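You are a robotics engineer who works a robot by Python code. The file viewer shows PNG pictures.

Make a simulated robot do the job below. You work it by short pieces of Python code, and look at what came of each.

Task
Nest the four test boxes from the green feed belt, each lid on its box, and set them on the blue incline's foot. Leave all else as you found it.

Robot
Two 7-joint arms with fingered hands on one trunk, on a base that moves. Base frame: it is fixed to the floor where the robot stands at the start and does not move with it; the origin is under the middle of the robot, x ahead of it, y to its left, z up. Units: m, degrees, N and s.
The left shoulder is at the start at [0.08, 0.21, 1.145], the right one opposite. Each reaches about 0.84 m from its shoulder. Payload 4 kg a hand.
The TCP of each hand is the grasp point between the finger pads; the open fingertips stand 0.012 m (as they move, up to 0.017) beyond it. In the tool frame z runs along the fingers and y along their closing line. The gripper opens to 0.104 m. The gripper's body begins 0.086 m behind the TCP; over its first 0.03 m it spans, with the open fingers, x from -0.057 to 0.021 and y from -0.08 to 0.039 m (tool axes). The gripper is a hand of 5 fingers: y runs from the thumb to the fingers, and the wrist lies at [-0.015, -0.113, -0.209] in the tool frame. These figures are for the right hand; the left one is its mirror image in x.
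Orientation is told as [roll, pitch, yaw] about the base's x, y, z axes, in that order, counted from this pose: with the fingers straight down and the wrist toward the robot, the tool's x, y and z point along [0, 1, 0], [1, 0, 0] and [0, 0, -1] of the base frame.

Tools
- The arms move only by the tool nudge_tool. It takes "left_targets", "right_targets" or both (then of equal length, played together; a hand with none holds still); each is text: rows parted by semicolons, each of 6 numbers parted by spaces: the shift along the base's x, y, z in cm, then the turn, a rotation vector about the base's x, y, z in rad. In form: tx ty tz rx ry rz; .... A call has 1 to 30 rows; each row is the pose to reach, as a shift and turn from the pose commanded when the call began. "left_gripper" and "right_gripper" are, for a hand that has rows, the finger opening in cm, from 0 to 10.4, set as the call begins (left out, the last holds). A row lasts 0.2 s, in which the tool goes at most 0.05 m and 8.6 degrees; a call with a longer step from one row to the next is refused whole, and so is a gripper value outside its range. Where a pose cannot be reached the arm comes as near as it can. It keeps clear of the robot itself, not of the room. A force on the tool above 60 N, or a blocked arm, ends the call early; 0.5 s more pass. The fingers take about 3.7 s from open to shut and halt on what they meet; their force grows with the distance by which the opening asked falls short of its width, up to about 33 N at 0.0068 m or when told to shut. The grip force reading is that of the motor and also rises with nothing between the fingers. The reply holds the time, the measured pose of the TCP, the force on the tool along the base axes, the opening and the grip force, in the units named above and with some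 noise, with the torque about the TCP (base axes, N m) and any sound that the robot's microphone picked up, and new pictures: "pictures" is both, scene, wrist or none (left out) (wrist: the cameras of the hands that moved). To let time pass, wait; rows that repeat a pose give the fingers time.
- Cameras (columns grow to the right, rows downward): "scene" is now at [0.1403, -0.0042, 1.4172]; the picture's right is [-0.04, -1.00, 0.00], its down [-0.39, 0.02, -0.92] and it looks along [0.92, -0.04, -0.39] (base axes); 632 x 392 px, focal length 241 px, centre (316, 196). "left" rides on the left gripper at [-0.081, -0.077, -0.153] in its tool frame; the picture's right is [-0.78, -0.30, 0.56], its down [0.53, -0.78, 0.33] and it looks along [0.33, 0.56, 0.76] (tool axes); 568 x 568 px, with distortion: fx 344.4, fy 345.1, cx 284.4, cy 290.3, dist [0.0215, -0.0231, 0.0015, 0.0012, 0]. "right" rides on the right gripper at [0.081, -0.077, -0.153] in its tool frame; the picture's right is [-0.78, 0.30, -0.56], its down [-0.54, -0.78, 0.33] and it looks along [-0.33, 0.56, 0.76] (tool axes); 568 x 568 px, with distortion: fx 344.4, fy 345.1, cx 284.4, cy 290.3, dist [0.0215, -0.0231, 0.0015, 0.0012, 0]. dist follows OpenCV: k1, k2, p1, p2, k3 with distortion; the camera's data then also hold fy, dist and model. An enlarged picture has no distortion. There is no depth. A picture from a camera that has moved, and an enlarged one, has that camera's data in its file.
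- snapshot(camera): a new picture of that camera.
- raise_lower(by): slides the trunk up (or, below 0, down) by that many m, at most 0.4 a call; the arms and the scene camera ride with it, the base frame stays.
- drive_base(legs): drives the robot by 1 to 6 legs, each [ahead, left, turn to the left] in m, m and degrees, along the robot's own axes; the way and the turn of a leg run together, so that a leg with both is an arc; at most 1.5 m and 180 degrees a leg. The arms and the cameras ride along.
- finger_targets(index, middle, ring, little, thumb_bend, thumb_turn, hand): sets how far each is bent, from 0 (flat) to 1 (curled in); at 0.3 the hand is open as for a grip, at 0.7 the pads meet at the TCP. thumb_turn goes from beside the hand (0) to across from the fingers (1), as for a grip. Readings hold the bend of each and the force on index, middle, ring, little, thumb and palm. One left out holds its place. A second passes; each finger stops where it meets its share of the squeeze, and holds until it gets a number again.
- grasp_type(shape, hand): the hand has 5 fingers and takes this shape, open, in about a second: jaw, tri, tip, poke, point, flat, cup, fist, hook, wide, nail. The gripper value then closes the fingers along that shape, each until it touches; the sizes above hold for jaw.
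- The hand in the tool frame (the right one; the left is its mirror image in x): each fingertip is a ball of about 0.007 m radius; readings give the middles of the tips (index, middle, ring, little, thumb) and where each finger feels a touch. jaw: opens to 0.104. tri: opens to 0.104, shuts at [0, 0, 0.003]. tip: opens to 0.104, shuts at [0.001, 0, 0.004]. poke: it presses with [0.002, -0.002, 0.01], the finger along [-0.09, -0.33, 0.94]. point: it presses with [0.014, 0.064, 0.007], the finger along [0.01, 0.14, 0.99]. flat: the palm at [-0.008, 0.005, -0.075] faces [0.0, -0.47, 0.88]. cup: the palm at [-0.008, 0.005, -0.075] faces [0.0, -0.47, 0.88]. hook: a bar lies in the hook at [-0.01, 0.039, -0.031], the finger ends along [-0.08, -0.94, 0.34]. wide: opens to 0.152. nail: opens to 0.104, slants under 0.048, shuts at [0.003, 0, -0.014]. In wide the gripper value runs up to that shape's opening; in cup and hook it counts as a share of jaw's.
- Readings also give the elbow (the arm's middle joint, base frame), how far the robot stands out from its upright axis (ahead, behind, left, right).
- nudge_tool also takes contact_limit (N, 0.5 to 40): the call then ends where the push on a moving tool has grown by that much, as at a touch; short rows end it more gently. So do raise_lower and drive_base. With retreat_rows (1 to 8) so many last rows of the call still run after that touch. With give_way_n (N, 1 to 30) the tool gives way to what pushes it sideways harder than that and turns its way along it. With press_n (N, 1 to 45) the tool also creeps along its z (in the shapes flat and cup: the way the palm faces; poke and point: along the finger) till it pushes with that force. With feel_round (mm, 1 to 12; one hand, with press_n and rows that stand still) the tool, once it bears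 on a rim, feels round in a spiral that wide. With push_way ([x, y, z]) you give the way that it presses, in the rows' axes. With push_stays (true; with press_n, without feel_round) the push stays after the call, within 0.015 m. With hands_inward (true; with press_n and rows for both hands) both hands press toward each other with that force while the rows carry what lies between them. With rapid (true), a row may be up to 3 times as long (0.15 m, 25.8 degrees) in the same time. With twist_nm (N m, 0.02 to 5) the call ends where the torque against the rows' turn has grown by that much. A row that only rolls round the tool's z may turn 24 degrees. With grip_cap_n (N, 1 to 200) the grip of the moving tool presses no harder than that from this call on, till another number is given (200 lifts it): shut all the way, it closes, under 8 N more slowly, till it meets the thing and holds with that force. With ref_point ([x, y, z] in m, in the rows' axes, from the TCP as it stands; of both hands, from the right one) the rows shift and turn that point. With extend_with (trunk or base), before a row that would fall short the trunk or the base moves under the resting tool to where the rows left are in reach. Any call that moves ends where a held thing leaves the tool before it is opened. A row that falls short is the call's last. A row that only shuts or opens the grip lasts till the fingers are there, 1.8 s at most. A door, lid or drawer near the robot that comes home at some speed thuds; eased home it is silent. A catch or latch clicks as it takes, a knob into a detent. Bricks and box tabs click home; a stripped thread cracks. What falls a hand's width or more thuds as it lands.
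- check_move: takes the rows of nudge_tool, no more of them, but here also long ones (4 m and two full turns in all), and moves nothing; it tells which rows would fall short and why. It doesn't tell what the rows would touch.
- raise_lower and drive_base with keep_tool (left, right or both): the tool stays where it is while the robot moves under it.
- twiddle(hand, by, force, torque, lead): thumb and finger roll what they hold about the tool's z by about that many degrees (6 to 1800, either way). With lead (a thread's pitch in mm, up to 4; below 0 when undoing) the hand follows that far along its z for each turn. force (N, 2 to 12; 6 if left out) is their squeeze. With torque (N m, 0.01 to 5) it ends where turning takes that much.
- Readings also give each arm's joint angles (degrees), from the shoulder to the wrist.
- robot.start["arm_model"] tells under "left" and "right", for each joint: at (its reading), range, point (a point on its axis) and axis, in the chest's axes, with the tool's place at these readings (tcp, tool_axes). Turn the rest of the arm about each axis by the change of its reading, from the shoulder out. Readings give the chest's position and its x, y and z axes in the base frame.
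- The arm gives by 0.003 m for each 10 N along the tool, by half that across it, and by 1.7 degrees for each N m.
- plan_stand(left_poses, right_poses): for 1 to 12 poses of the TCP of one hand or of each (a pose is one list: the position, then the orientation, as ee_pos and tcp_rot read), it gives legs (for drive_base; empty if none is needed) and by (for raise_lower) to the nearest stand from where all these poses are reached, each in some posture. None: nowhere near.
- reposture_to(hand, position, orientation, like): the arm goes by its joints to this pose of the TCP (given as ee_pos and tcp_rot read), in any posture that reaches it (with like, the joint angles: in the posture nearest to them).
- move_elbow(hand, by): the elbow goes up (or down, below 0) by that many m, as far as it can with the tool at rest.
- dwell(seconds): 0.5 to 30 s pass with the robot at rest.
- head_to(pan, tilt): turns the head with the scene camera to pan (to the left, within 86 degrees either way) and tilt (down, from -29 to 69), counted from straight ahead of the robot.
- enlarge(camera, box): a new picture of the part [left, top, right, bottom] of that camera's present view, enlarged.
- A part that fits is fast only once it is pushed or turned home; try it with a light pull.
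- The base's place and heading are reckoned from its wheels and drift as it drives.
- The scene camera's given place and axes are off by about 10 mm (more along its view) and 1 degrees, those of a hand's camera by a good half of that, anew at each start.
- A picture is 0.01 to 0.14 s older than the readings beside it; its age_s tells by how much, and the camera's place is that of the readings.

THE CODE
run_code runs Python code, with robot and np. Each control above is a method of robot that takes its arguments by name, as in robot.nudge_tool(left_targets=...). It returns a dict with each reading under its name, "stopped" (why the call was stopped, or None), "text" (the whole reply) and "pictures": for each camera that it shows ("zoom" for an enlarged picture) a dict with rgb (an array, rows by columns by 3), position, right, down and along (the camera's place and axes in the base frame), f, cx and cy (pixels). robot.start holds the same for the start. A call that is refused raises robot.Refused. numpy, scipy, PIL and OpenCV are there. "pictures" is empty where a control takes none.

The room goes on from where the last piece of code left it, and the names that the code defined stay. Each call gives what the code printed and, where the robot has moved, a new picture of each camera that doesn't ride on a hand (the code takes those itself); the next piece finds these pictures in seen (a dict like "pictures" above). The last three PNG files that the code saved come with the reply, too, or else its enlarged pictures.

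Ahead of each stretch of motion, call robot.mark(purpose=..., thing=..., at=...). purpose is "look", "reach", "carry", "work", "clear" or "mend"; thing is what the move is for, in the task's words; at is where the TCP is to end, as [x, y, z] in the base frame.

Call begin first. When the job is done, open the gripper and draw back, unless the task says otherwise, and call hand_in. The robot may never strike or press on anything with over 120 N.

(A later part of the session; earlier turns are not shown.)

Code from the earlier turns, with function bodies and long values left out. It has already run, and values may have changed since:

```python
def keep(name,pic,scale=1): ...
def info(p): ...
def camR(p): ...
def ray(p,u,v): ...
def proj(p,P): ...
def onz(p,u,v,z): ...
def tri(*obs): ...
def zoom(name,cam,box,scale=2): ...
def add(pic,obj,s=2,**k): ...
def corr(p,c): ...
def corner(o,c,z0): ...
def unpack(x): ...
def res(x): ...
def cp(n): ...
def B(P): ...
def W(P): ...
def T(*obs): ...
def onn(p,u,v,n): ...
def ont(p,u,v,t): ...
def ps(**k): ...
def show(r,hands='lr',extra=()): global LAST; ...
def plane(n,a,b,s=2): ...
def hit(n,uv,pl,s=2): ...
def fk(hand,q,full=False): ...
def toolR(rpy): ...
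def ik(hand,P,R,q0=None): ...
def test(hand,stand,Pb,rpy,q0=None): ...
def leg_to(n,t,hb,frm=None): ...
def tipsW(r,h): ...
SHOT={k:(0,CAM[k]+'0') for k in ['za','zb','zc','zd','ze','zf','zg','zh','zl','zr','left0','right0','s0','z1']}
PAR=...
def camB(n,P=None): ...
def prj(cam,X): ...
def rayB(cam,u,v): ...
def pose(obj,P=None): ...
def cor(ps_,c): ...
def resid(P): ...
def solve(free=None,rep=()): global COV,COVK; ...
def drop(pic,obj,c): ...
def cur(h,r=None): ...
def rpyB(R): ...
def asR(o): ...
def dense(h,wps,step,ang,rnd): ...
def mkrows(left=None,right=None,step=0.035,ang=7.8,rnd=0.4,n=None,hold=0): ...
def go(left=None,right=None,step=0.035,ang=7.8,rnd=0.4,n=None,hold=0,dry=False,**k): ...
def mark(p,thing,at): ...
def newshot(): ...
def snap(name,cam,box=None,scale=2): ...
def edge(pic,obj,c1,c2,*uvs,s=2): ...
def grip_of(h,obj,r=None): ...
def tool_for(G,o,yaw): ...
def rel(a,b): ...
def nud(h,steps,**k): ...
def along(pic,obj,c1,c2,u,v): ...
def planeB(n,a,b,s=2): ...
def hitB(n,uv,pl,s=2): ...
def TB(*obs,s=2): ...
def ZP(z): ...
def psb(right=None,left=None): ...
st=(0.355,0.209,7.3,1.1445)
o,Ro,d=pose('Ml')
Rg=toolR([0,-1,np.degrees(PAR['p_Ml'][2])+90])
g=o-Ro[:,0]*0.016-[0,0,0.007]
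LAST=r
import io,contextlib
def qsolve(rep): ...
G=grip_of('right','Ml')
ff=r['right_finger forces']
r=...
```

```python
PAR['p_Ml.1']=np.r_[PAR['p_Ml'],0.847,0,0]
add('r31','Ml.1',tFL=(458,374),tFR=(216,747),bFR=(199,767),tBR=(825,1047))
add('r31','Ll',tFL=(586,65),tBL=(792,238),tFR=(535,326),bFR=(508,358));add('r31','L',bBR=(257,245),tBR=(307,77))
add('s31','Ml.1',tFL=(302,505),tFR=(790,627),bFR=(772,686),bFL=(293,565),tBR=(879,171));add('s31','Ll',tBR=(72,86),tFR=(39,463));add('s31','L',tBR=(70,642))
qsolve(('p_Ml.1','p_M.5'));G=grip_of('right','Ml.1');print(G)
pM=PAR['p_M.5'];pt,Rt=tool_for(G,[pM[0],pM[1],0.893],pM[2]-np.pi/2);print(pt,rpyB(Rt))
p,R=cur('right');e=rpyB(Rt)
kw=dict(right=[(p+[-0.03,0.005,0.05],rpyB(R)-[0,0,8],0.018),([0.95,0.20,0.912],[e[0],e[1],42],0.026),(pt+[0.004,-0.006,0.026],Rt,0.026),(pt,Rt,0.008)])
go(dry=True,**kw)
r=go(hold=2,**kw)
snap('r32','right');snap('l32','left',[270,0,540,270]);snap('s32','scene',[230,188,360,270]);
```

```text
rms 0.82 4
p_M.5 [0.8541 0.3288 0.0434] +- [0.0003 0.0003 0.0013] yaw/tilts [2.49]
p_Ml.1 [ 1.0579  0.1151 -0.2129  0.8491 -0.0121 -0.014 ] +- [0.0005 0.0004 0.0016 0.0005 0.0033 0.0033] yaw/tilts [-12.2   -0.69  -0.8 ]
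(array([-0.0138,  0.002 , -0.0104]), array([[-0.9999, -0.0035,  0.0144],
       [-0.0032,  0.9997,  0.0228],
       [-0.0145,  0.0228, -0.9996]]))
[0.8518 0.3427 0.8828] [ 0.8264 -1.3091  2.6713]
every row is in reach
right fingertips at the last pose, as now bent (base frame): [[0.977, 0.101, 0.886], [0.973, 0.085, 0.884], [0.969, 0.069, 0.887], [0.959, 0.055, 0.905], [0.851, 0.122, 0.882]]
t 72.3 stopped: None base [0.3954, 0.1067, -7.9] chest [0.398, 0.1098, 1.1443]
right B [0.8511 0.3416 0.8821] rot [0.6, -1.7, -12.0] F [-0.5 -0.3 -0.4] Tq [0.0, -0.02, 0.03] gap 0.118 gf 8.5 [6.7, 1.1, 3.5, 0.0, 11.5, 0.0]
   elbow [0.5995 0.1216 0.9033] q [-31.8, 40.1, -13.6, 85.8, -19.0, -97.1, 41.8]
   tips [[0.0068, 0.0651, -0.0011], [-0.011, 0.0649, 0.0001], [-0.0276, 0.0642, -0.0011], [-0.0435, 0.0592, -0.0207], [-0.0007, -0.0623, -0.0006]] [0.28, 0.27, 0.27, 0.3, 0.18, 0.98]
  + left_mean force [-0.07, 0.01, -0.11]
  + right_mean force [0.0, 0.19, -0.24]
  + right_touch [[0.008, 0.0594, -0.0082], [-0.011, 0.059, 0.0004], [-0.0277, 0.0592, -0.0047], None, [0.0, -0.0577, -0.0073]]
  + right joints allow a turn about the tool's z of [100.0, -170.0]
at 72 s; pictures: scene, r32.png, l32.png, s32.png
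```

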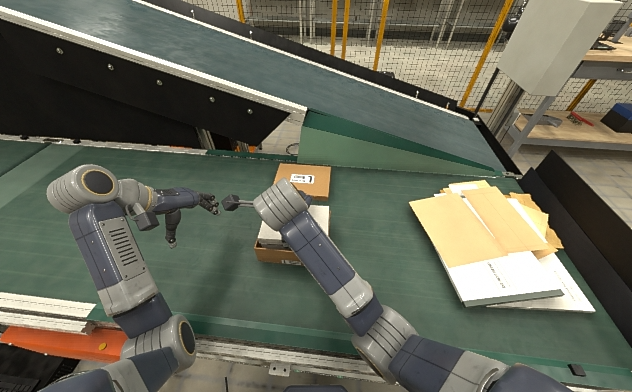

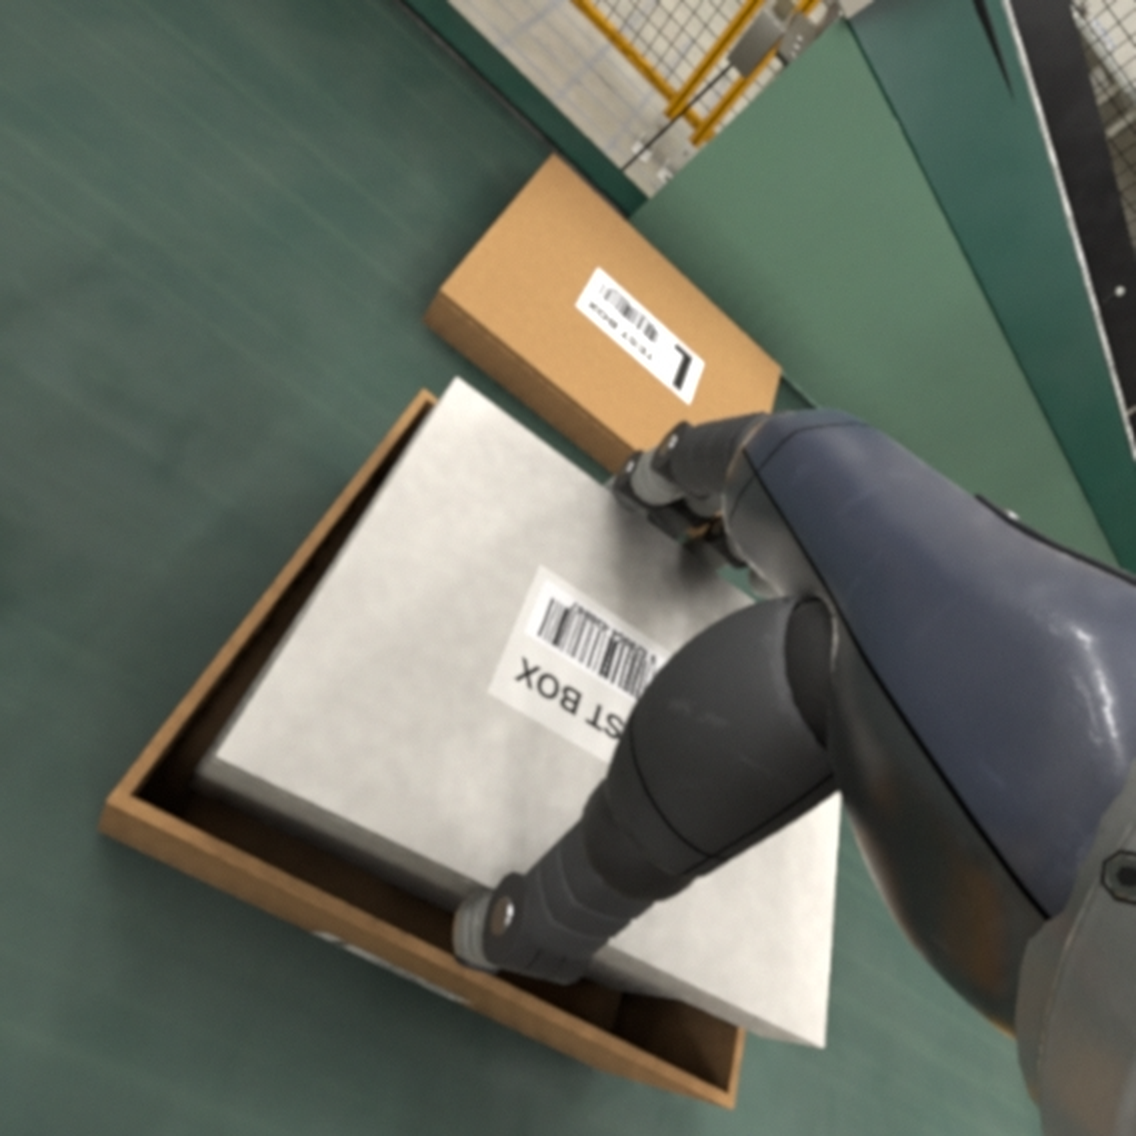

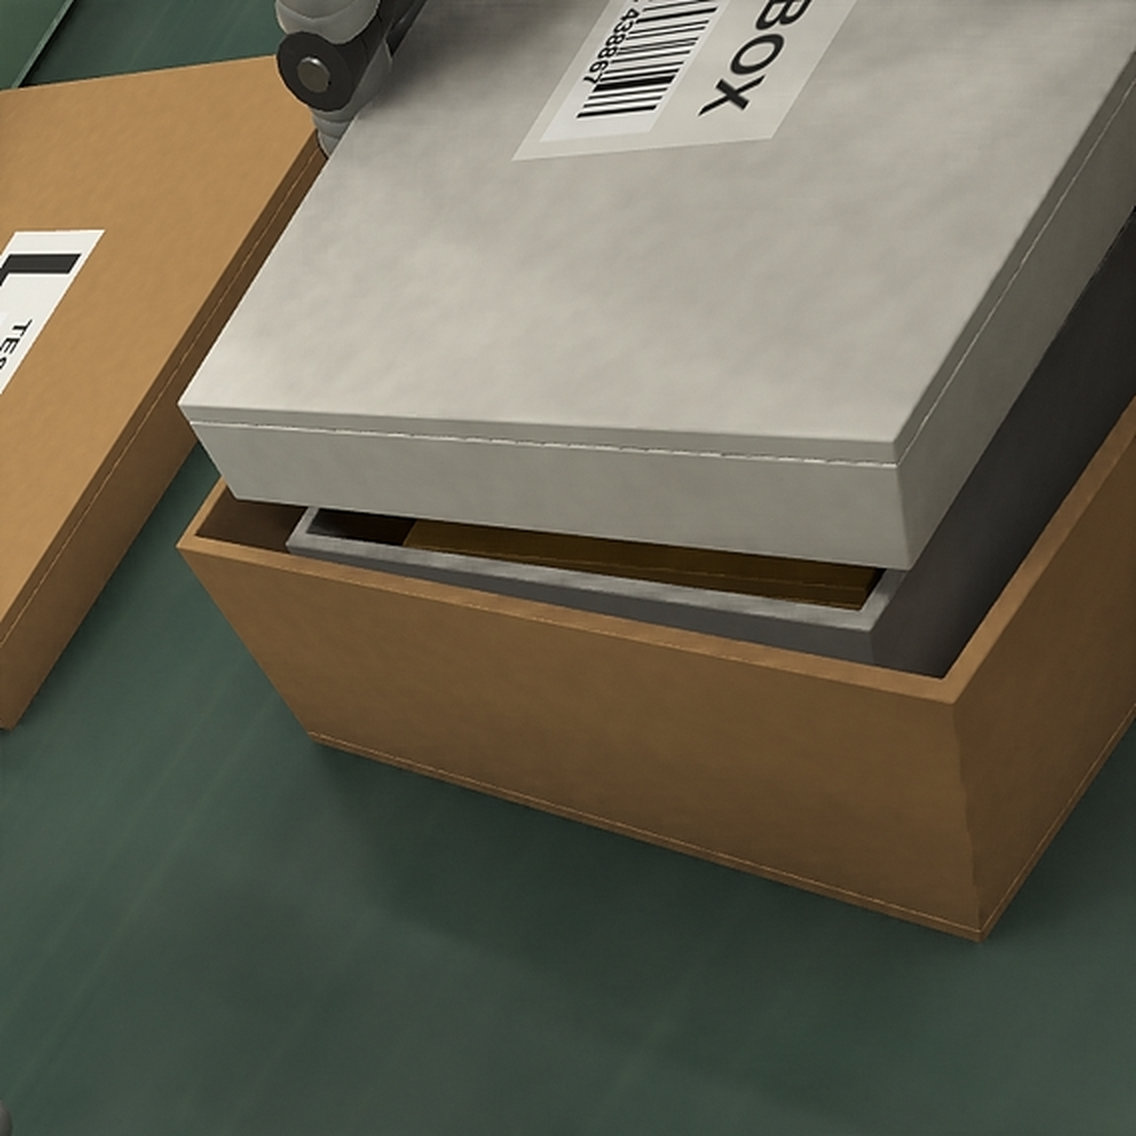

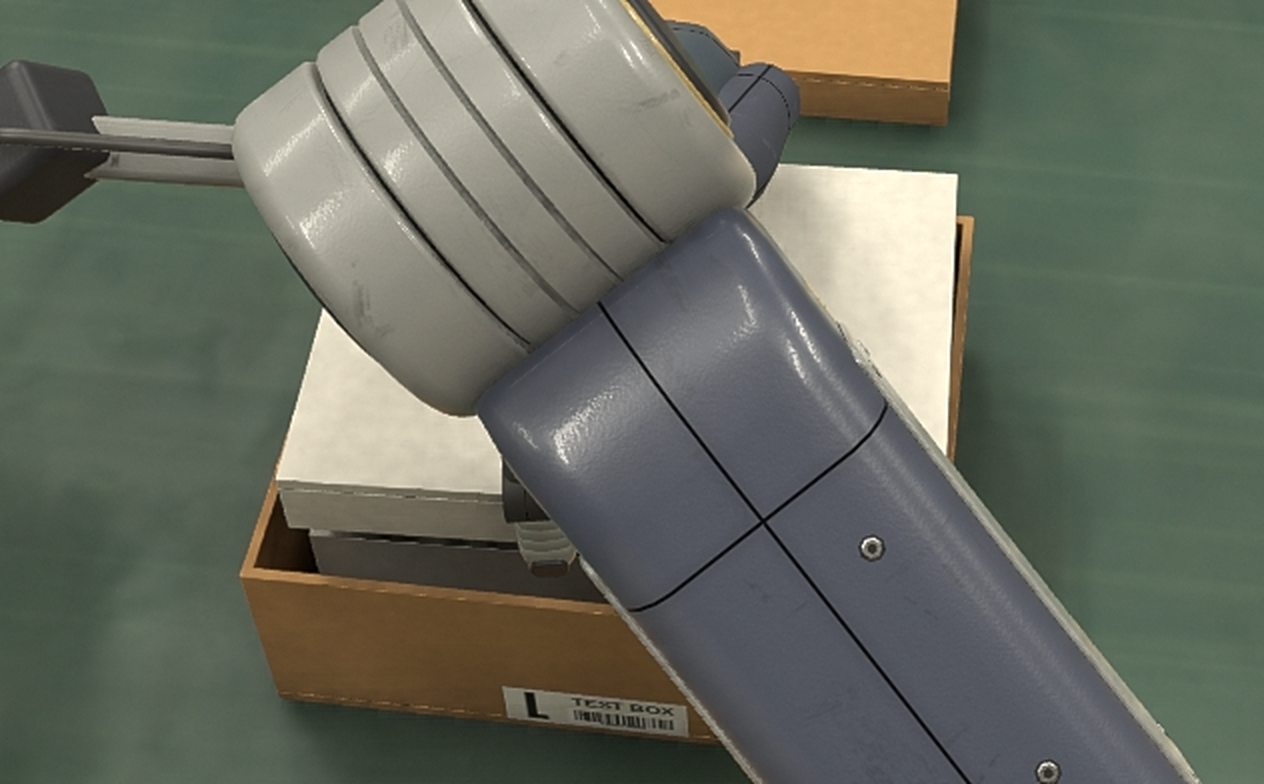

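```python
PAR['p_Ml.2']=np.array([pM[0],pM[1],pM[2]-np.pi/2,0.892,0,0])
add('r32','Ml.2',tFL=(457,376),tFR=(216,754),bFR=(198,772),tBR=(825,1049))
add('r32','L',tBL=(422,387),tFL=(107,802),bFL=(99,829),tFR=(733,1109))
add('r32','Ll',tBL=(554,152),tFL=(441,290),bFL=(425,321),tBR=(783,370))
add('l32','Ml.2',tFL=(177,404),tFR=(894,442),bFL=(235,498),bFR=(908,571));edge('l32','Ml.2','tFR','tBR',(1135,52));edge('l32','Ml.2','bFR','bBR',(1135,210));edge('l32','Ml.2','tFL','tBL',(328,159))
add('l32','M.5',tBL=(286,543),tFL=(870,630))
add('l32','L',tBL=(176,546),tFL=(952,703),bBL=(313,740),bFL=(981,943))
add('s32','Ml.2',tFR=(276,479),bFR=(289,528),tBL=(958,174));edge('s32','Ml.2','bFR','bBR',(515,543))
add('s32','L',tFL=(241,577),tBR=(974,217),bFL=(281,698));add('s32','Ll',tFR=(950,82))
qsolve(('p_Ml.2','p_M.5','d_M'));G=grip_of('right','Ml.2');print(G);rel('Ml.2','M.5');rel('Ml.2','L')
```

```text
rms 0.82 4
d_M [0.1071 0.1597 0.0517] +- [0.0001 0.0001 0.0001] 
d_Ml [0.168  0.1162 0.0213] +- [0.0002 0.0001 0.0001] 
p_M.5 [0.8538 0.3291 0.0436] +- [0.0003 0.0003 0.0011] yaw/tilts [2.5]
p_Ml.2 [ 0.8522  0.3269 -1.5141  0.8921  0.007  -0.0009] +- [0.0003 0.0003 0.0014 0.0005 0.0023 0.002 ] yaw/tilts [-86.75   0.4   -0.05]
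(array([-0.0147,  0.0006, -0.0102]), array([[-1.    ,  0.0023,  0.0035],
       [ 0.0024,  0.9996,  0.0283],
       [-0.0034,  0.0284, -0.9996]]))
tFL [55.2 82.6 36.3]
tFR [-60.9  81.   36.2]
tBR [-58.7 -87.   35. ]
tBL [ 57.4 -85.4  35.2]
bFL [55.2 82.7 15. ]
bFR [-60.9  81.2  14.9]
bBR [-58.7 -86.8  13.7]
bBL [ 57.5 -85.3  13.8]
half [53.5 79.8 25.9]
tFL [55.3 83.5 29.6]
tFR [-60.7  78.5  29.5]
tBR [-53.6 -89.3  28.3]
tBL [ 62.5 -84.4  28.4]
bFL [55.3 83.6  8.3]
bFR [-60.7  78.7   8.1]
bBR [-53.5 -89.2   7. ]
bBL [ 62.5 -84.2   7.1]
half [71.6 89.7 31.2]
at 72 s; pictures: none, as the robot has not moved
```

```python
pM=PAR['p_M.5'];pt,Rt=tool_for(G,[pM[0],pM[1]+0.0006,0.8868],pM[2]-np.pi/2-0.002);print(pt,rpyB(Rt))
r=go(right=[(pt,Rt,0.003)],hold=2)
snap('r33','right');snap('l33','left',[270,0,540,270]);snap('s33','scene',[230,188,360,270]);
```

```text
[0.853  0.3444 0.8767] [ 0.2009 -1.6242  2.2449]
t 73.4 stopped: None base [0.3954, 0.1067, -7.9] chest [0.3981, 0.1098, 1.1443]
right B [0.853  0.3465 0.8783] rot [0.6, -1.5, -13.0] F [ 0.3  0.2 -0.2] Tq [0.01, -0.02, -0.03] gap 0.1185 gf 9.1 [6.6, 1.1, 3.4, 0.0, 11.3, 0.1]
   elbow [0.6018 0.1199 0.9051] q [-32.4, 40.5, -13.6, 83.9, -19.6, -96.6, 43.4]
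   tips [[0.0068, 0.0651, -0.0011], [-0.011, 0.0649, 0.0001], [-0.0276, 0.0642, -0.0011], [-0.0435, 0.0592, -0.0207], [-0.0001, -0.0626, -0.0013]] [0.28, 0.27, 0.27, 0.3, 0.17, 0.97]
  + left_mean force [0.06, -0.12, 0.59]
  + right_mean force [-0.23, -0.31, -0.09]
  + right_touch [[0.0064, 0.0592, -0.0081], [-0.0113, 0.0595, 0.0006], [-0.0279, 0.0591, -0.0054], None, [-0.0001, -0.0572, -0.0068]]
  + right joints allow a turn about the tool's z of [100.0, -160.0]
at 73 s; pictures: scene, r33.png, l33.png, s33.png
```

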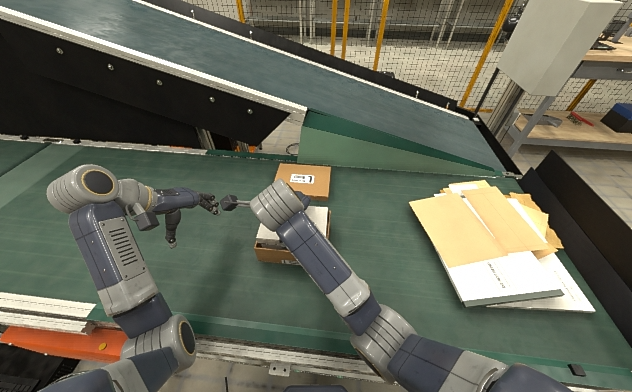

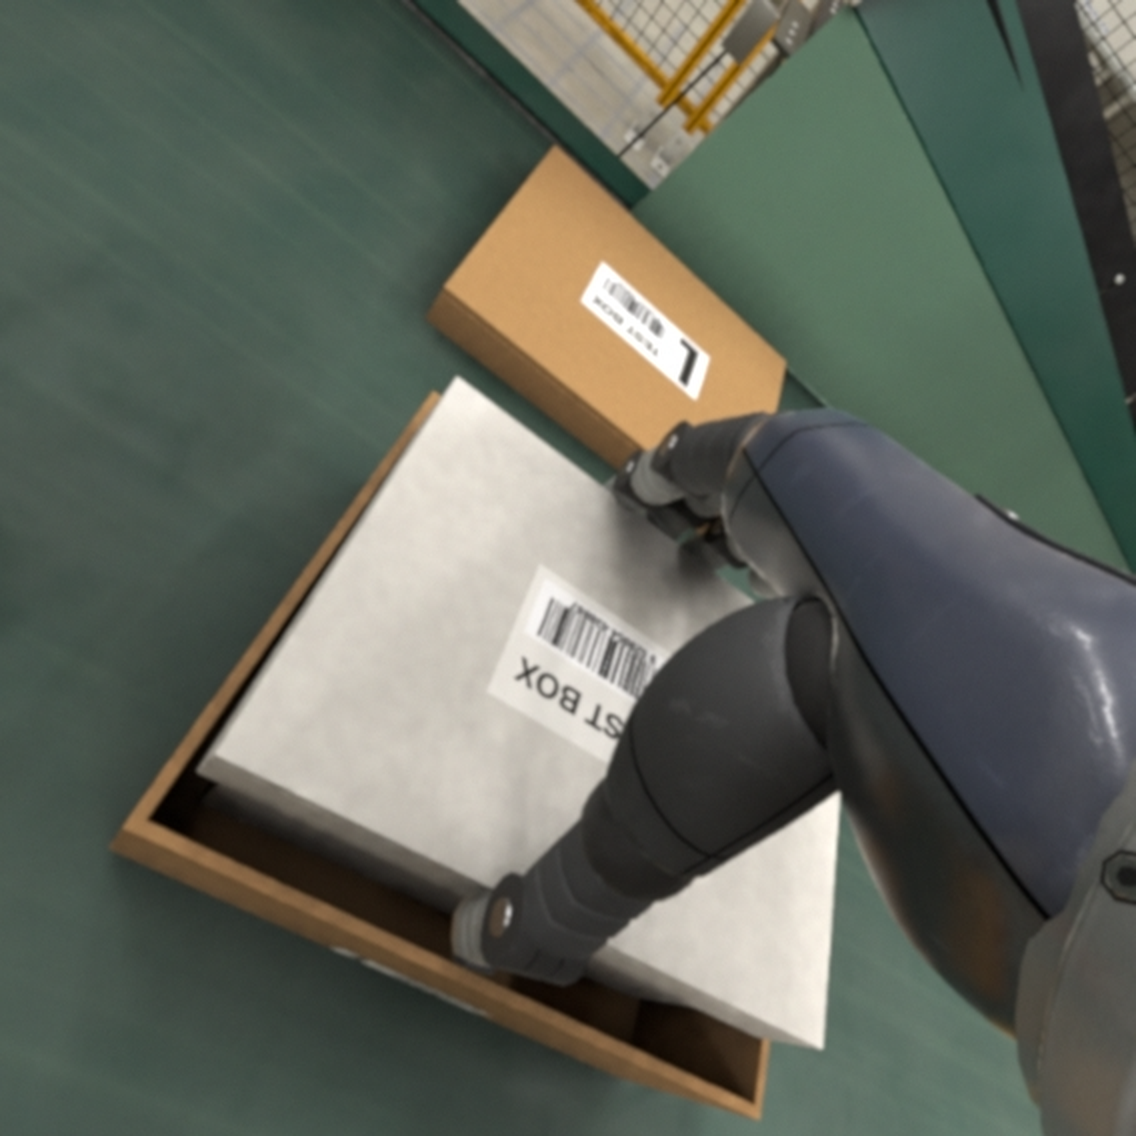

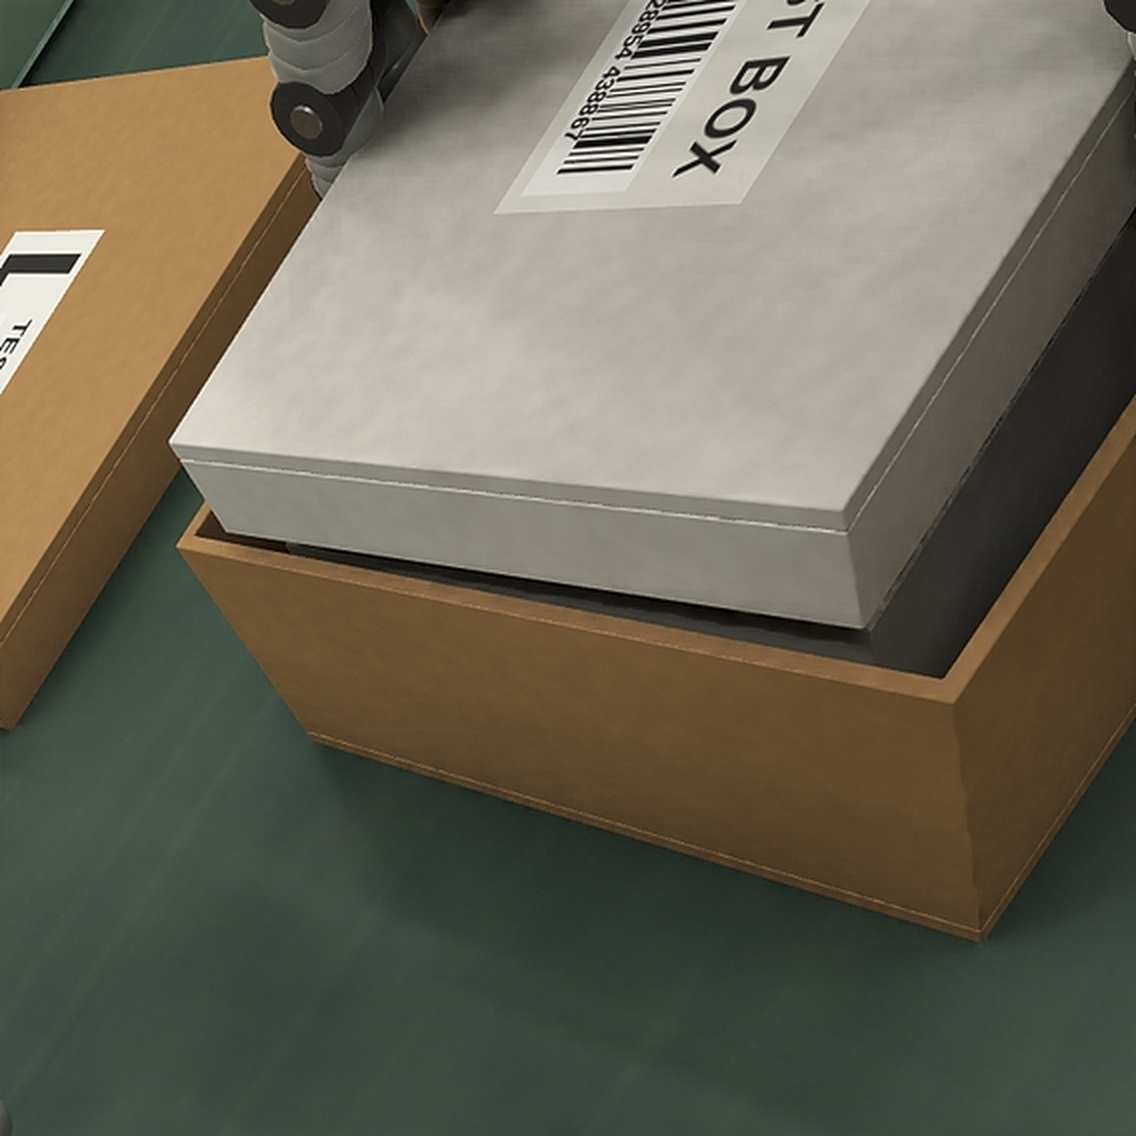

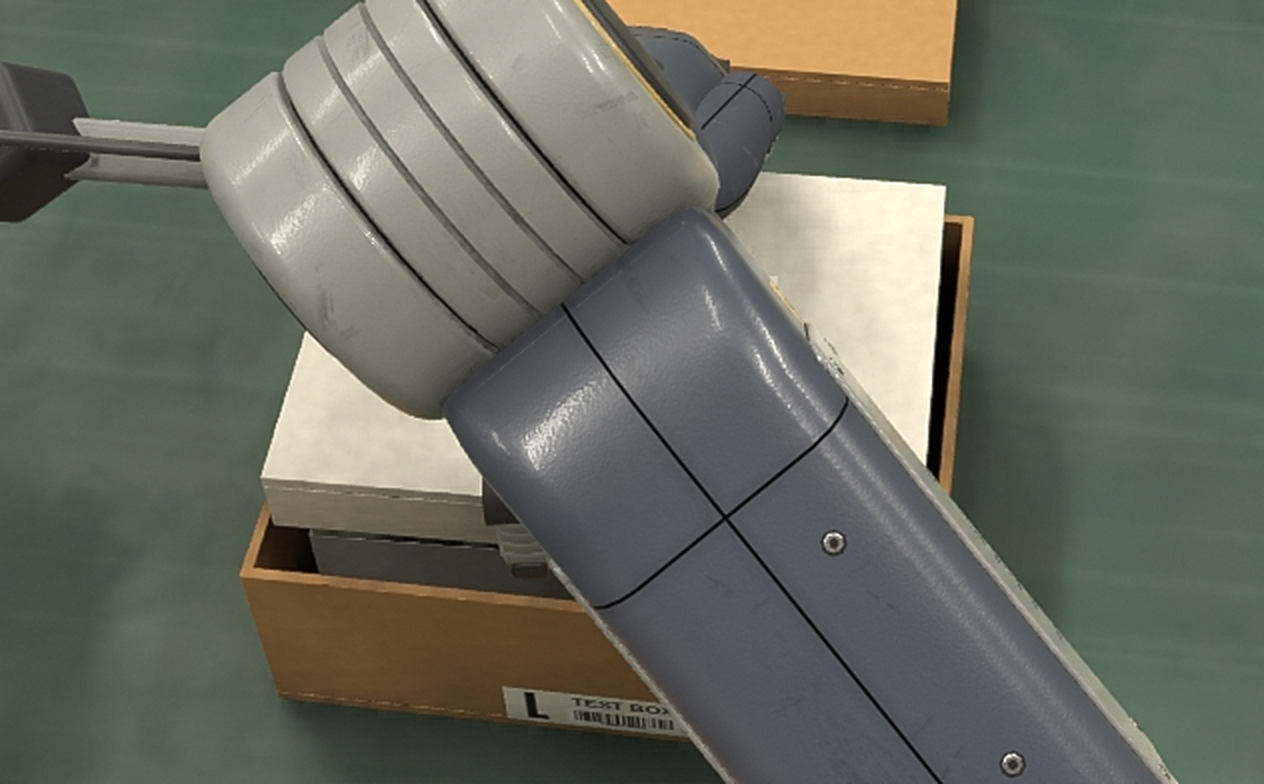

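```python
def statics(i):
    add('l%d'%i,'L',tBL=(176,546),tFL=(952,703),bBL=(313,740),bFL=(981,943))
    add('s%d'%i,'L',tFL=(241,577),tBR=(974,217),bFL=(281,698));add('s%d'%i,'Ll',tFR=(950,82))
PAR['p_Ml.3']=PAR['p_Ml.2'].copy();statics(33)
add('r33','Ml.3',tFL=(457,376),tFR=(215,754),bFR=(196,771),tBR=(823,1050))
add('r33','L',tBL=(433,390),tFL=(124,824),bFL=(110,847),tFR=(760,1120))
add('r33','Ll',tBL=(556,143),tFL=(445,286),bFL=(429,317),tBR=(789,363))
add('l33','Ml.3',tFL=(169,442),tFR=(844,510),bFL=(227,531),bFR=(862,629));edge('l33','Ml.3','tFR','tBR',(1130,70));edge('l33','Ml.3','bFR','bBR',(1135,205));edge('l33','Ml.3','tFL','tBL',(322,198))
add('s33','Ml.3',tFR=(261,477),bFR=(275,525),tBL=(946,186));edge('s33','Ml.3','bFR','bBR',(497,543))
qsolve(('p_Ml.3',));G=grip_of('right','Ml.3');print(G);rel('Ml.3','M.5');rel('Ml.3','L')
```

```text
rms 0.82 4
p_Ml.3 [ 0.8537  0.3312 -1.5345  0.887   0.0069  0.0015] +- [0.0003 0.0003 0.0013 0.0005 0.0023 0.0021] yaw/tilts [-87.92   0.4    0.09]
(array([-0.0152,  0.0004, -0.0089]), array([[-1.    , -0.0006,  0.0035],
       [-0.0005,  0.9996,  0.0274],
       [-0.0035,  0.0274, -0.9996]]))
tFL [58.6 85.6 31.1]
tFR [-57.5  86.4  31.3]
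tBR [-58.7 -81.5  30.1]
tBL [ 57.4 -82.3  30. ]
bFL [58.5 85.8  9.8]
bFR [-57.6  86.6   9.9]
bBR [-58.7 -81.4   8.8]
bBL [ 57.4 -82.2   8.6]
half [53.5 79.8 25.9]
tFL [58.6 86.7 24.4]
tFR [-57.5  84.   24.6]
tBR [-53.7 -83.9  23.4]
tBL [ 62.4 -81.3  23.3]
bFL [58.5 86.8  3.1]
bFR [-57.6  84.2   3.2]
bBR [-53.7 -83.8   2.1]
bBL [ 62.4 -81.1   1.9]
half [71.6 89.7 31.2]
at 73 s; pictures: none, as the robot has not moved
```

```python
r=nud('right',[[0,-1.0,-0.3],[0,-1.0,-2],[0,-1.0,-4.5],[0,-1.0,-7],[0,-1.0,-7],[0,-1.0,-7]],contact_limit=3)
snap('r34','right');snap('l34','left',[270,0,540,270]);snap('s34','scene',[230,188,360,270]);
```

```text
t 74.8 stopped: None base [0.3954, 0.1067, -7.9] chest [0.3981, 0.1097, 1.1443]
right B [0.8522 0.3449 0.8693] rot [0.5, -1.5, -13.0] F [-0.  -0.3  0.6] Tq [0.01, -0.03, 0.03] gap 0.1185 gf 8.4 [6.8, 1.2, 3.5, 0.0, 11.7, 0.0]
   elbow [0.5963 0.1166 0.9029] q [-32.3, 39.4, -13.7, 83.9, -19.8, -95.6, 43.8]
   tips [[0.0068, 0.0651, -0.0011], [-0.011, 0.0649, 0.0001], [-0.0276, 0.0642, -0.0011], [-0.0435, 0.0592, -0.0207], [-0.0001, -0.0626, -0.0013]] [0.28, 0.27, 0.27, 0.3, 0.17, 0.97]
  + left_mean force [-0.1, 0.05, 0.06]
  + right_mean force [0.32, -0.13, -0.68]
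  + right_touch [[0.0075, 0.0583, -0.0081], [-0.0106, 0.0593, -0.0003], [-0.0275, 0.0593, -0.0051], None, [0.0003, -0.0576, -0.0056]]
  + right joints allow a turn about the tool's z of [100.0, -160.0]
at 75 s; pictures: scene, r34.png, l34.png, s34.png
```

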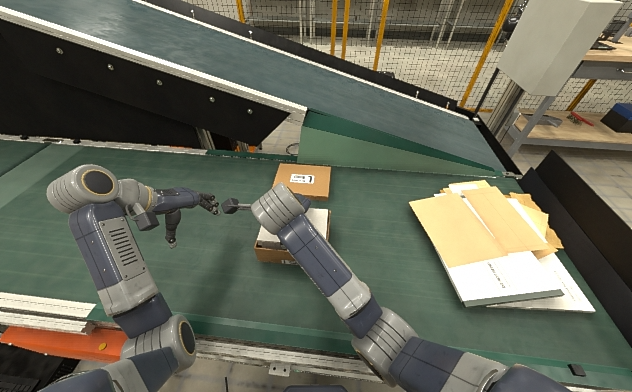

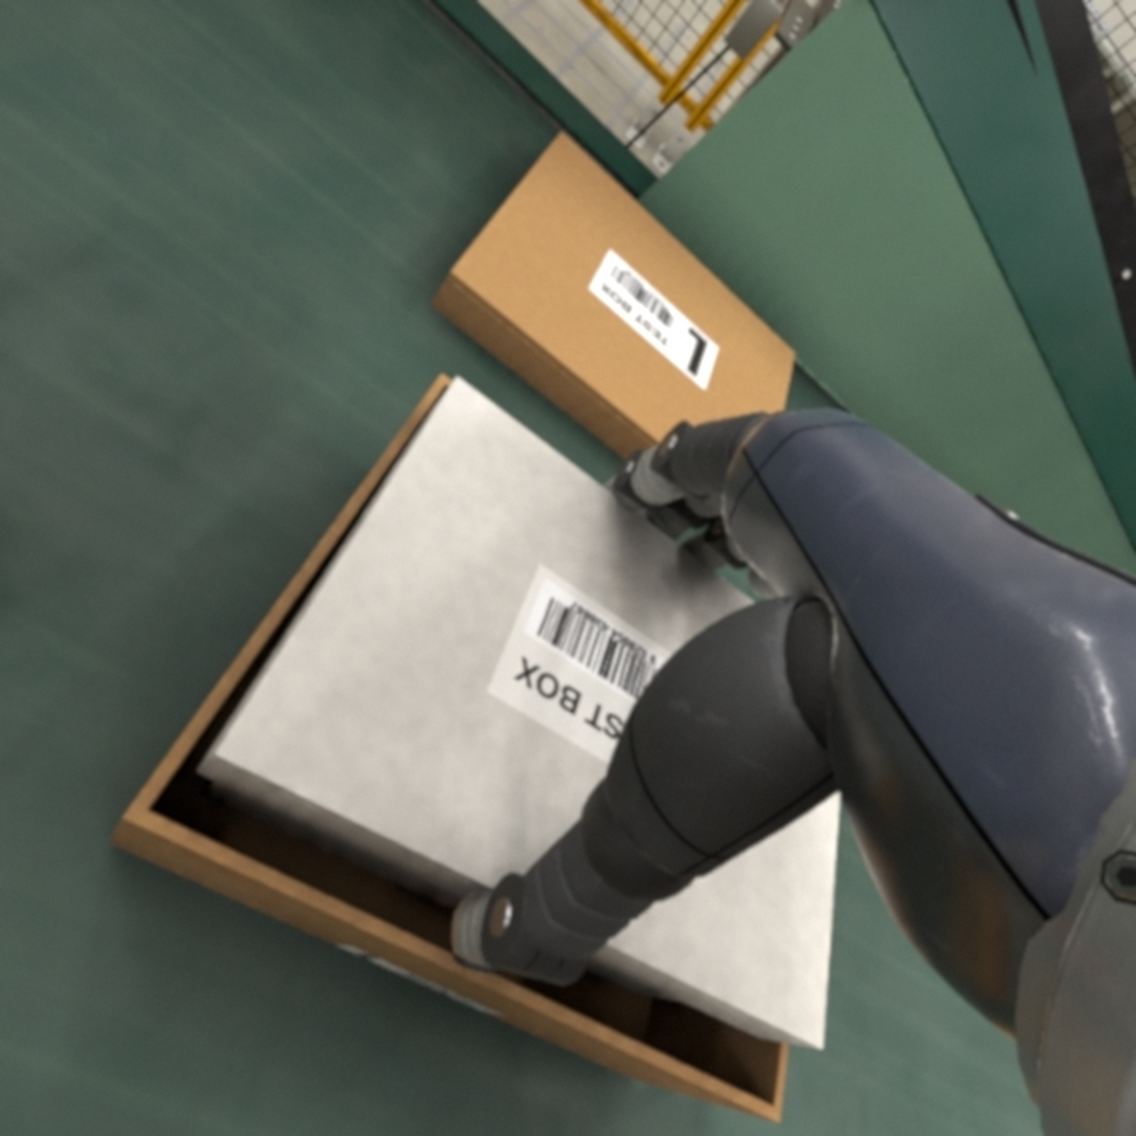

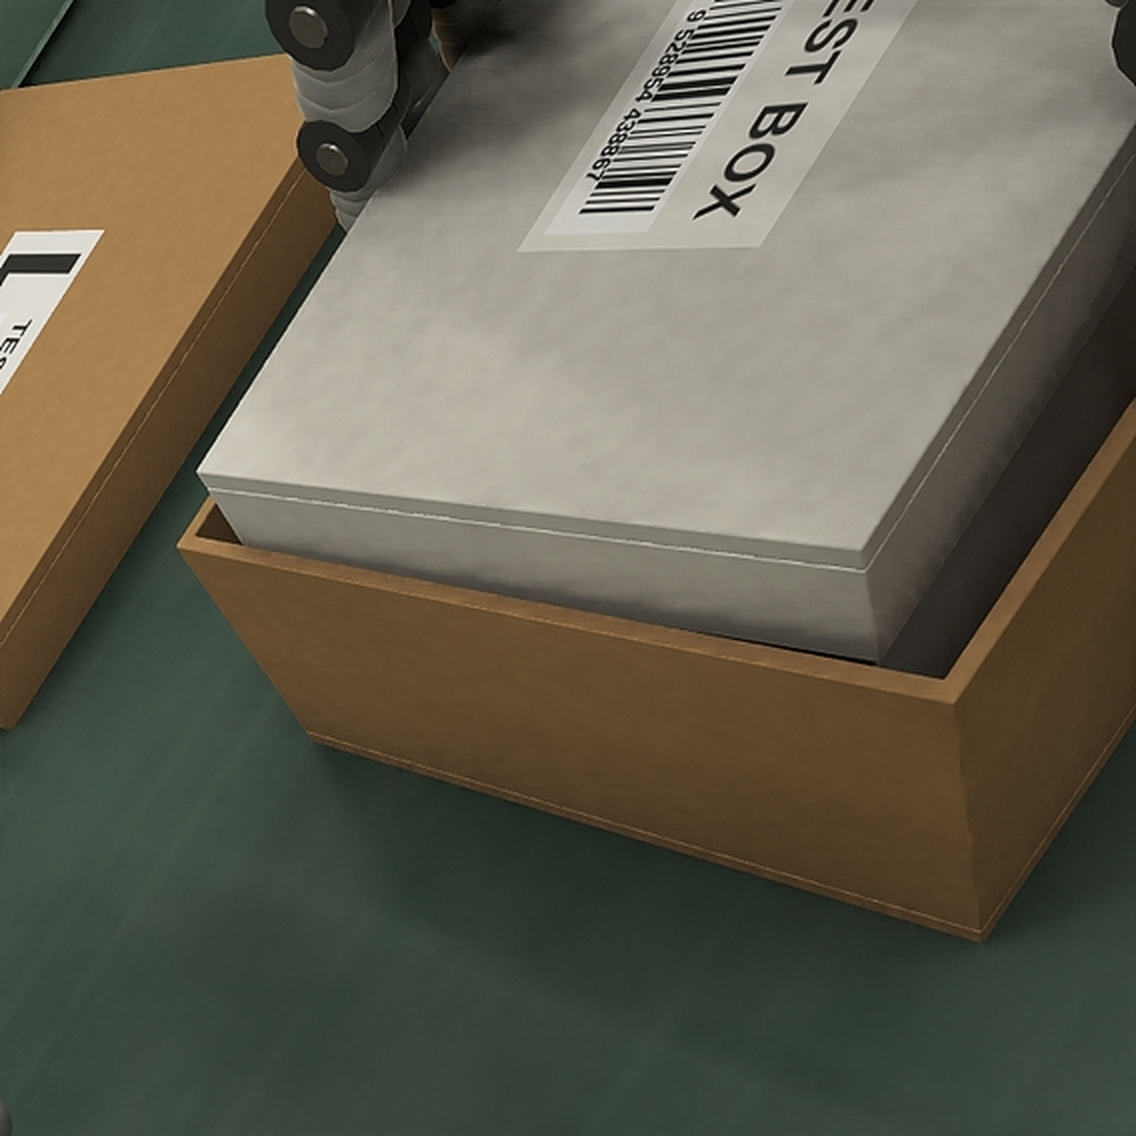

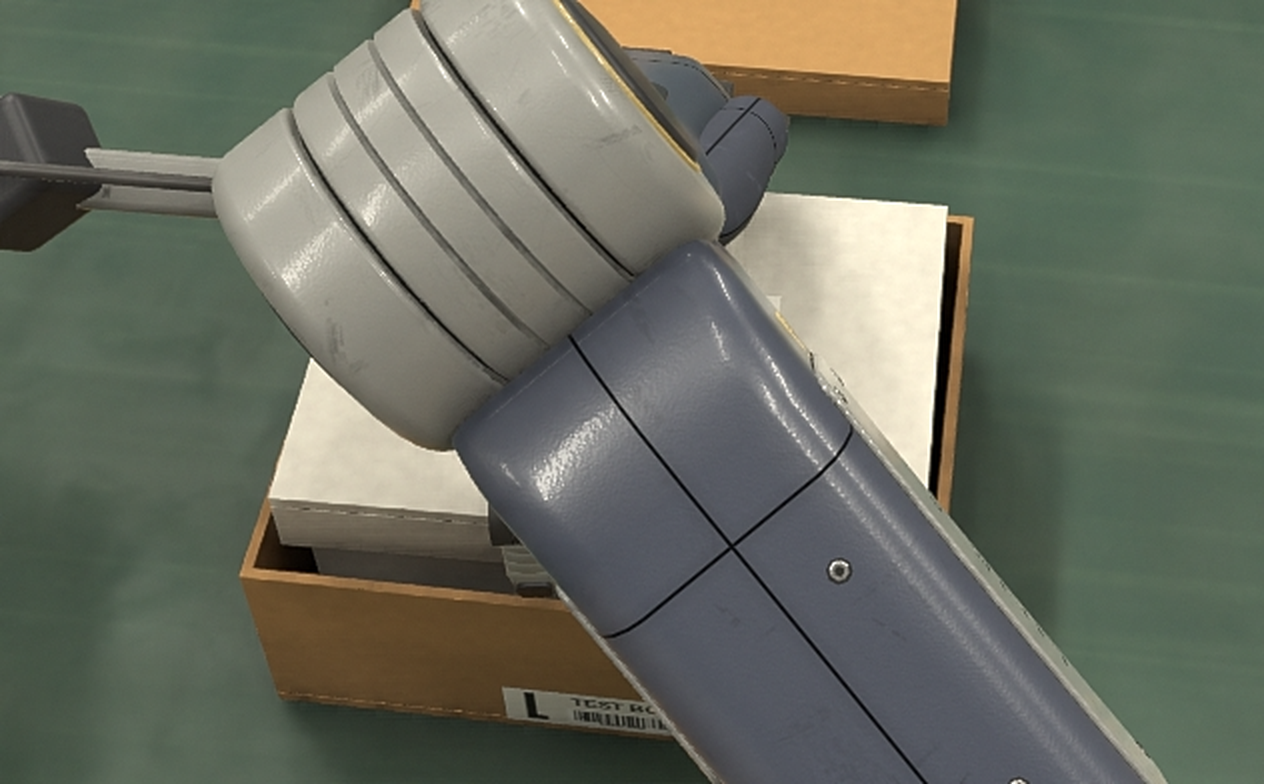

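```python
PAR['p_Ml.4']=PAR['p_Ml.3'].copy();statics(34)
add('r34','Ml.4',tFL=(457,376),tFR=(215,754),bFR=(196,771),tBR=(823,1050))
add('r34','L',tBL=(442,372),tFL=(125,814),bFL=(110,840),tFR=(780,1123))
add('r34','Ll',tBL=(562,131),tFL=(451,271),bFL=(433,303),tBR=(797,352))
add('l34','Ml.4',tFL=(196,471),tFR=(863,550),bFR=(878,662));edge('l34','Ml.4','tFR','tBR',(1135,127));edge('l34','Ml.4','tFL','tBL',(346,232))
add('s34','Ml.4',tFR=(269,498),bFR=(282,544),tBL=(948,207));edge('s34','Ml.4','bFR','bBR',(503,562))
qsolve(('p_Ml.4',));G=grip_of('right','Ml.4');print(G);rel('Ml.4','M.5');rel('Ml.4','L')
oL,RL,_=pose('L');print(((B(tipsW(LAST,'right'))-oL)@RL*1000).round(1))
```

```text
rms 0.81 4
p_Ml.4 [ 0.8529  0.3303 -1.5347  0.8792  0.0085  0.0005] +- [0.0003 0.0002 0.0014 0.0005 0.0024 0.0023] yaw/tilts [-87.93   0.49   0.03]
(array([-0.0146,  0.0004, -0.01  ]), array([[-1.    , -0.0008,  0.0002],
       [-0.0007,  0.9997,  0.0264],
       [-0.0002,  0.0264, -0.9997]]))
tFL [57.7 84.8 23.6]
tFR [-58.4  85.6  23.6]
tBR [-59.5 -82.4  22.2]
tBL [ 56.6 -83.2  22.1]
bFL [57.7 85.   2.2]
bFR [-58.4  85.8   2.3]
bBR [-59.5 -82.3   0.8]
bBL [ 56.6 -83.    0.8]
half [53.6 79.9 25.9]
tFL [57.7 85.8 16.9]
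tFR [-58.3  83.2  16.9]
tBR [-54.5 -84.8  15.4]
tBL [ 61.6 -82.2  15.4]
bFL [57.7 86.  -4.5]
bFR [-58.3  83.3  -4.5]
bBR [-54.5 -84.7  -5.9]
bBL [ 61.6 -82.   -5.9]
half [71.7 89.7 31.2]
[[ 66.   23.5   9.2]
 [ 66.2   5.7   7.8]
 [ 65.9 -11.    8.8]
 [ 60.8 -27.1  28.2]
 [-61.5  13.5   6. ]]
at 75 s; pictures: none, as the robot has not moved
```

```python
r=nud('right',[[0.6,-1.0,0,0,0,0.25],[0.6,-1.0,-1,0,0,0.25],[0.6,-1.0,-2,0,0,0.25],[0.6,-1.0,-2,0,0,0.25],[0.6,-1.0,-2,0,0,0.25]],contact_limit=3)
snap('r35','right');snap('l35','left',[270,0,540,270]);snap('s35','scene',[230,188,360,270]);
```

```text
t 76.0 stopped: None base [0.3953, 0.1067, -7.9] chest [0.3976, 0.1098, 1.1443]
right B [0.8543 0.3437 0.8676] rot [0.6, -1.9, -13.1] F [-0.6  0.6  1.8] Tq [-0.01, -0.18, 0.04] gap 0.1185 gf 9.1 [6.7, 3.1, 3.7, 0.1, 11.4, 0.1]
   elbow [0.5966 0.1193 0.8987] q [-32.1, 39.2, -13.7, 83.8, -19.9, -95.0, 43.7]
   tips [[0.0068, 0.0651, -0.0011], [-0.011, 0.0649, 0.0001], [-0.0276, 0.0642, -0.0011], [-0.0435, 0.0592, -0.0207], [-0.0001, -0.0626, -0.0013]] [0.28, 0.27, 0.27, 0.3, 0.17, 0.97]
  + left_mean force [0.0, 0.15, -0.09]
  + right_mean force [-0.86, 0.14, 2.05]
  + right_touch [[0.006, 0.059, -0.008], [-0.0127, 0.0652, 0.0062], [-0.0275, 0.0595, -0.005], None, [-0.0004, -0.057, -0.0062]]
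  + right joints allow a turn about the tool's z of [100.0, -160.0]
at 76 s; pictures: scene, r35.png, l35.png, s35.png
```

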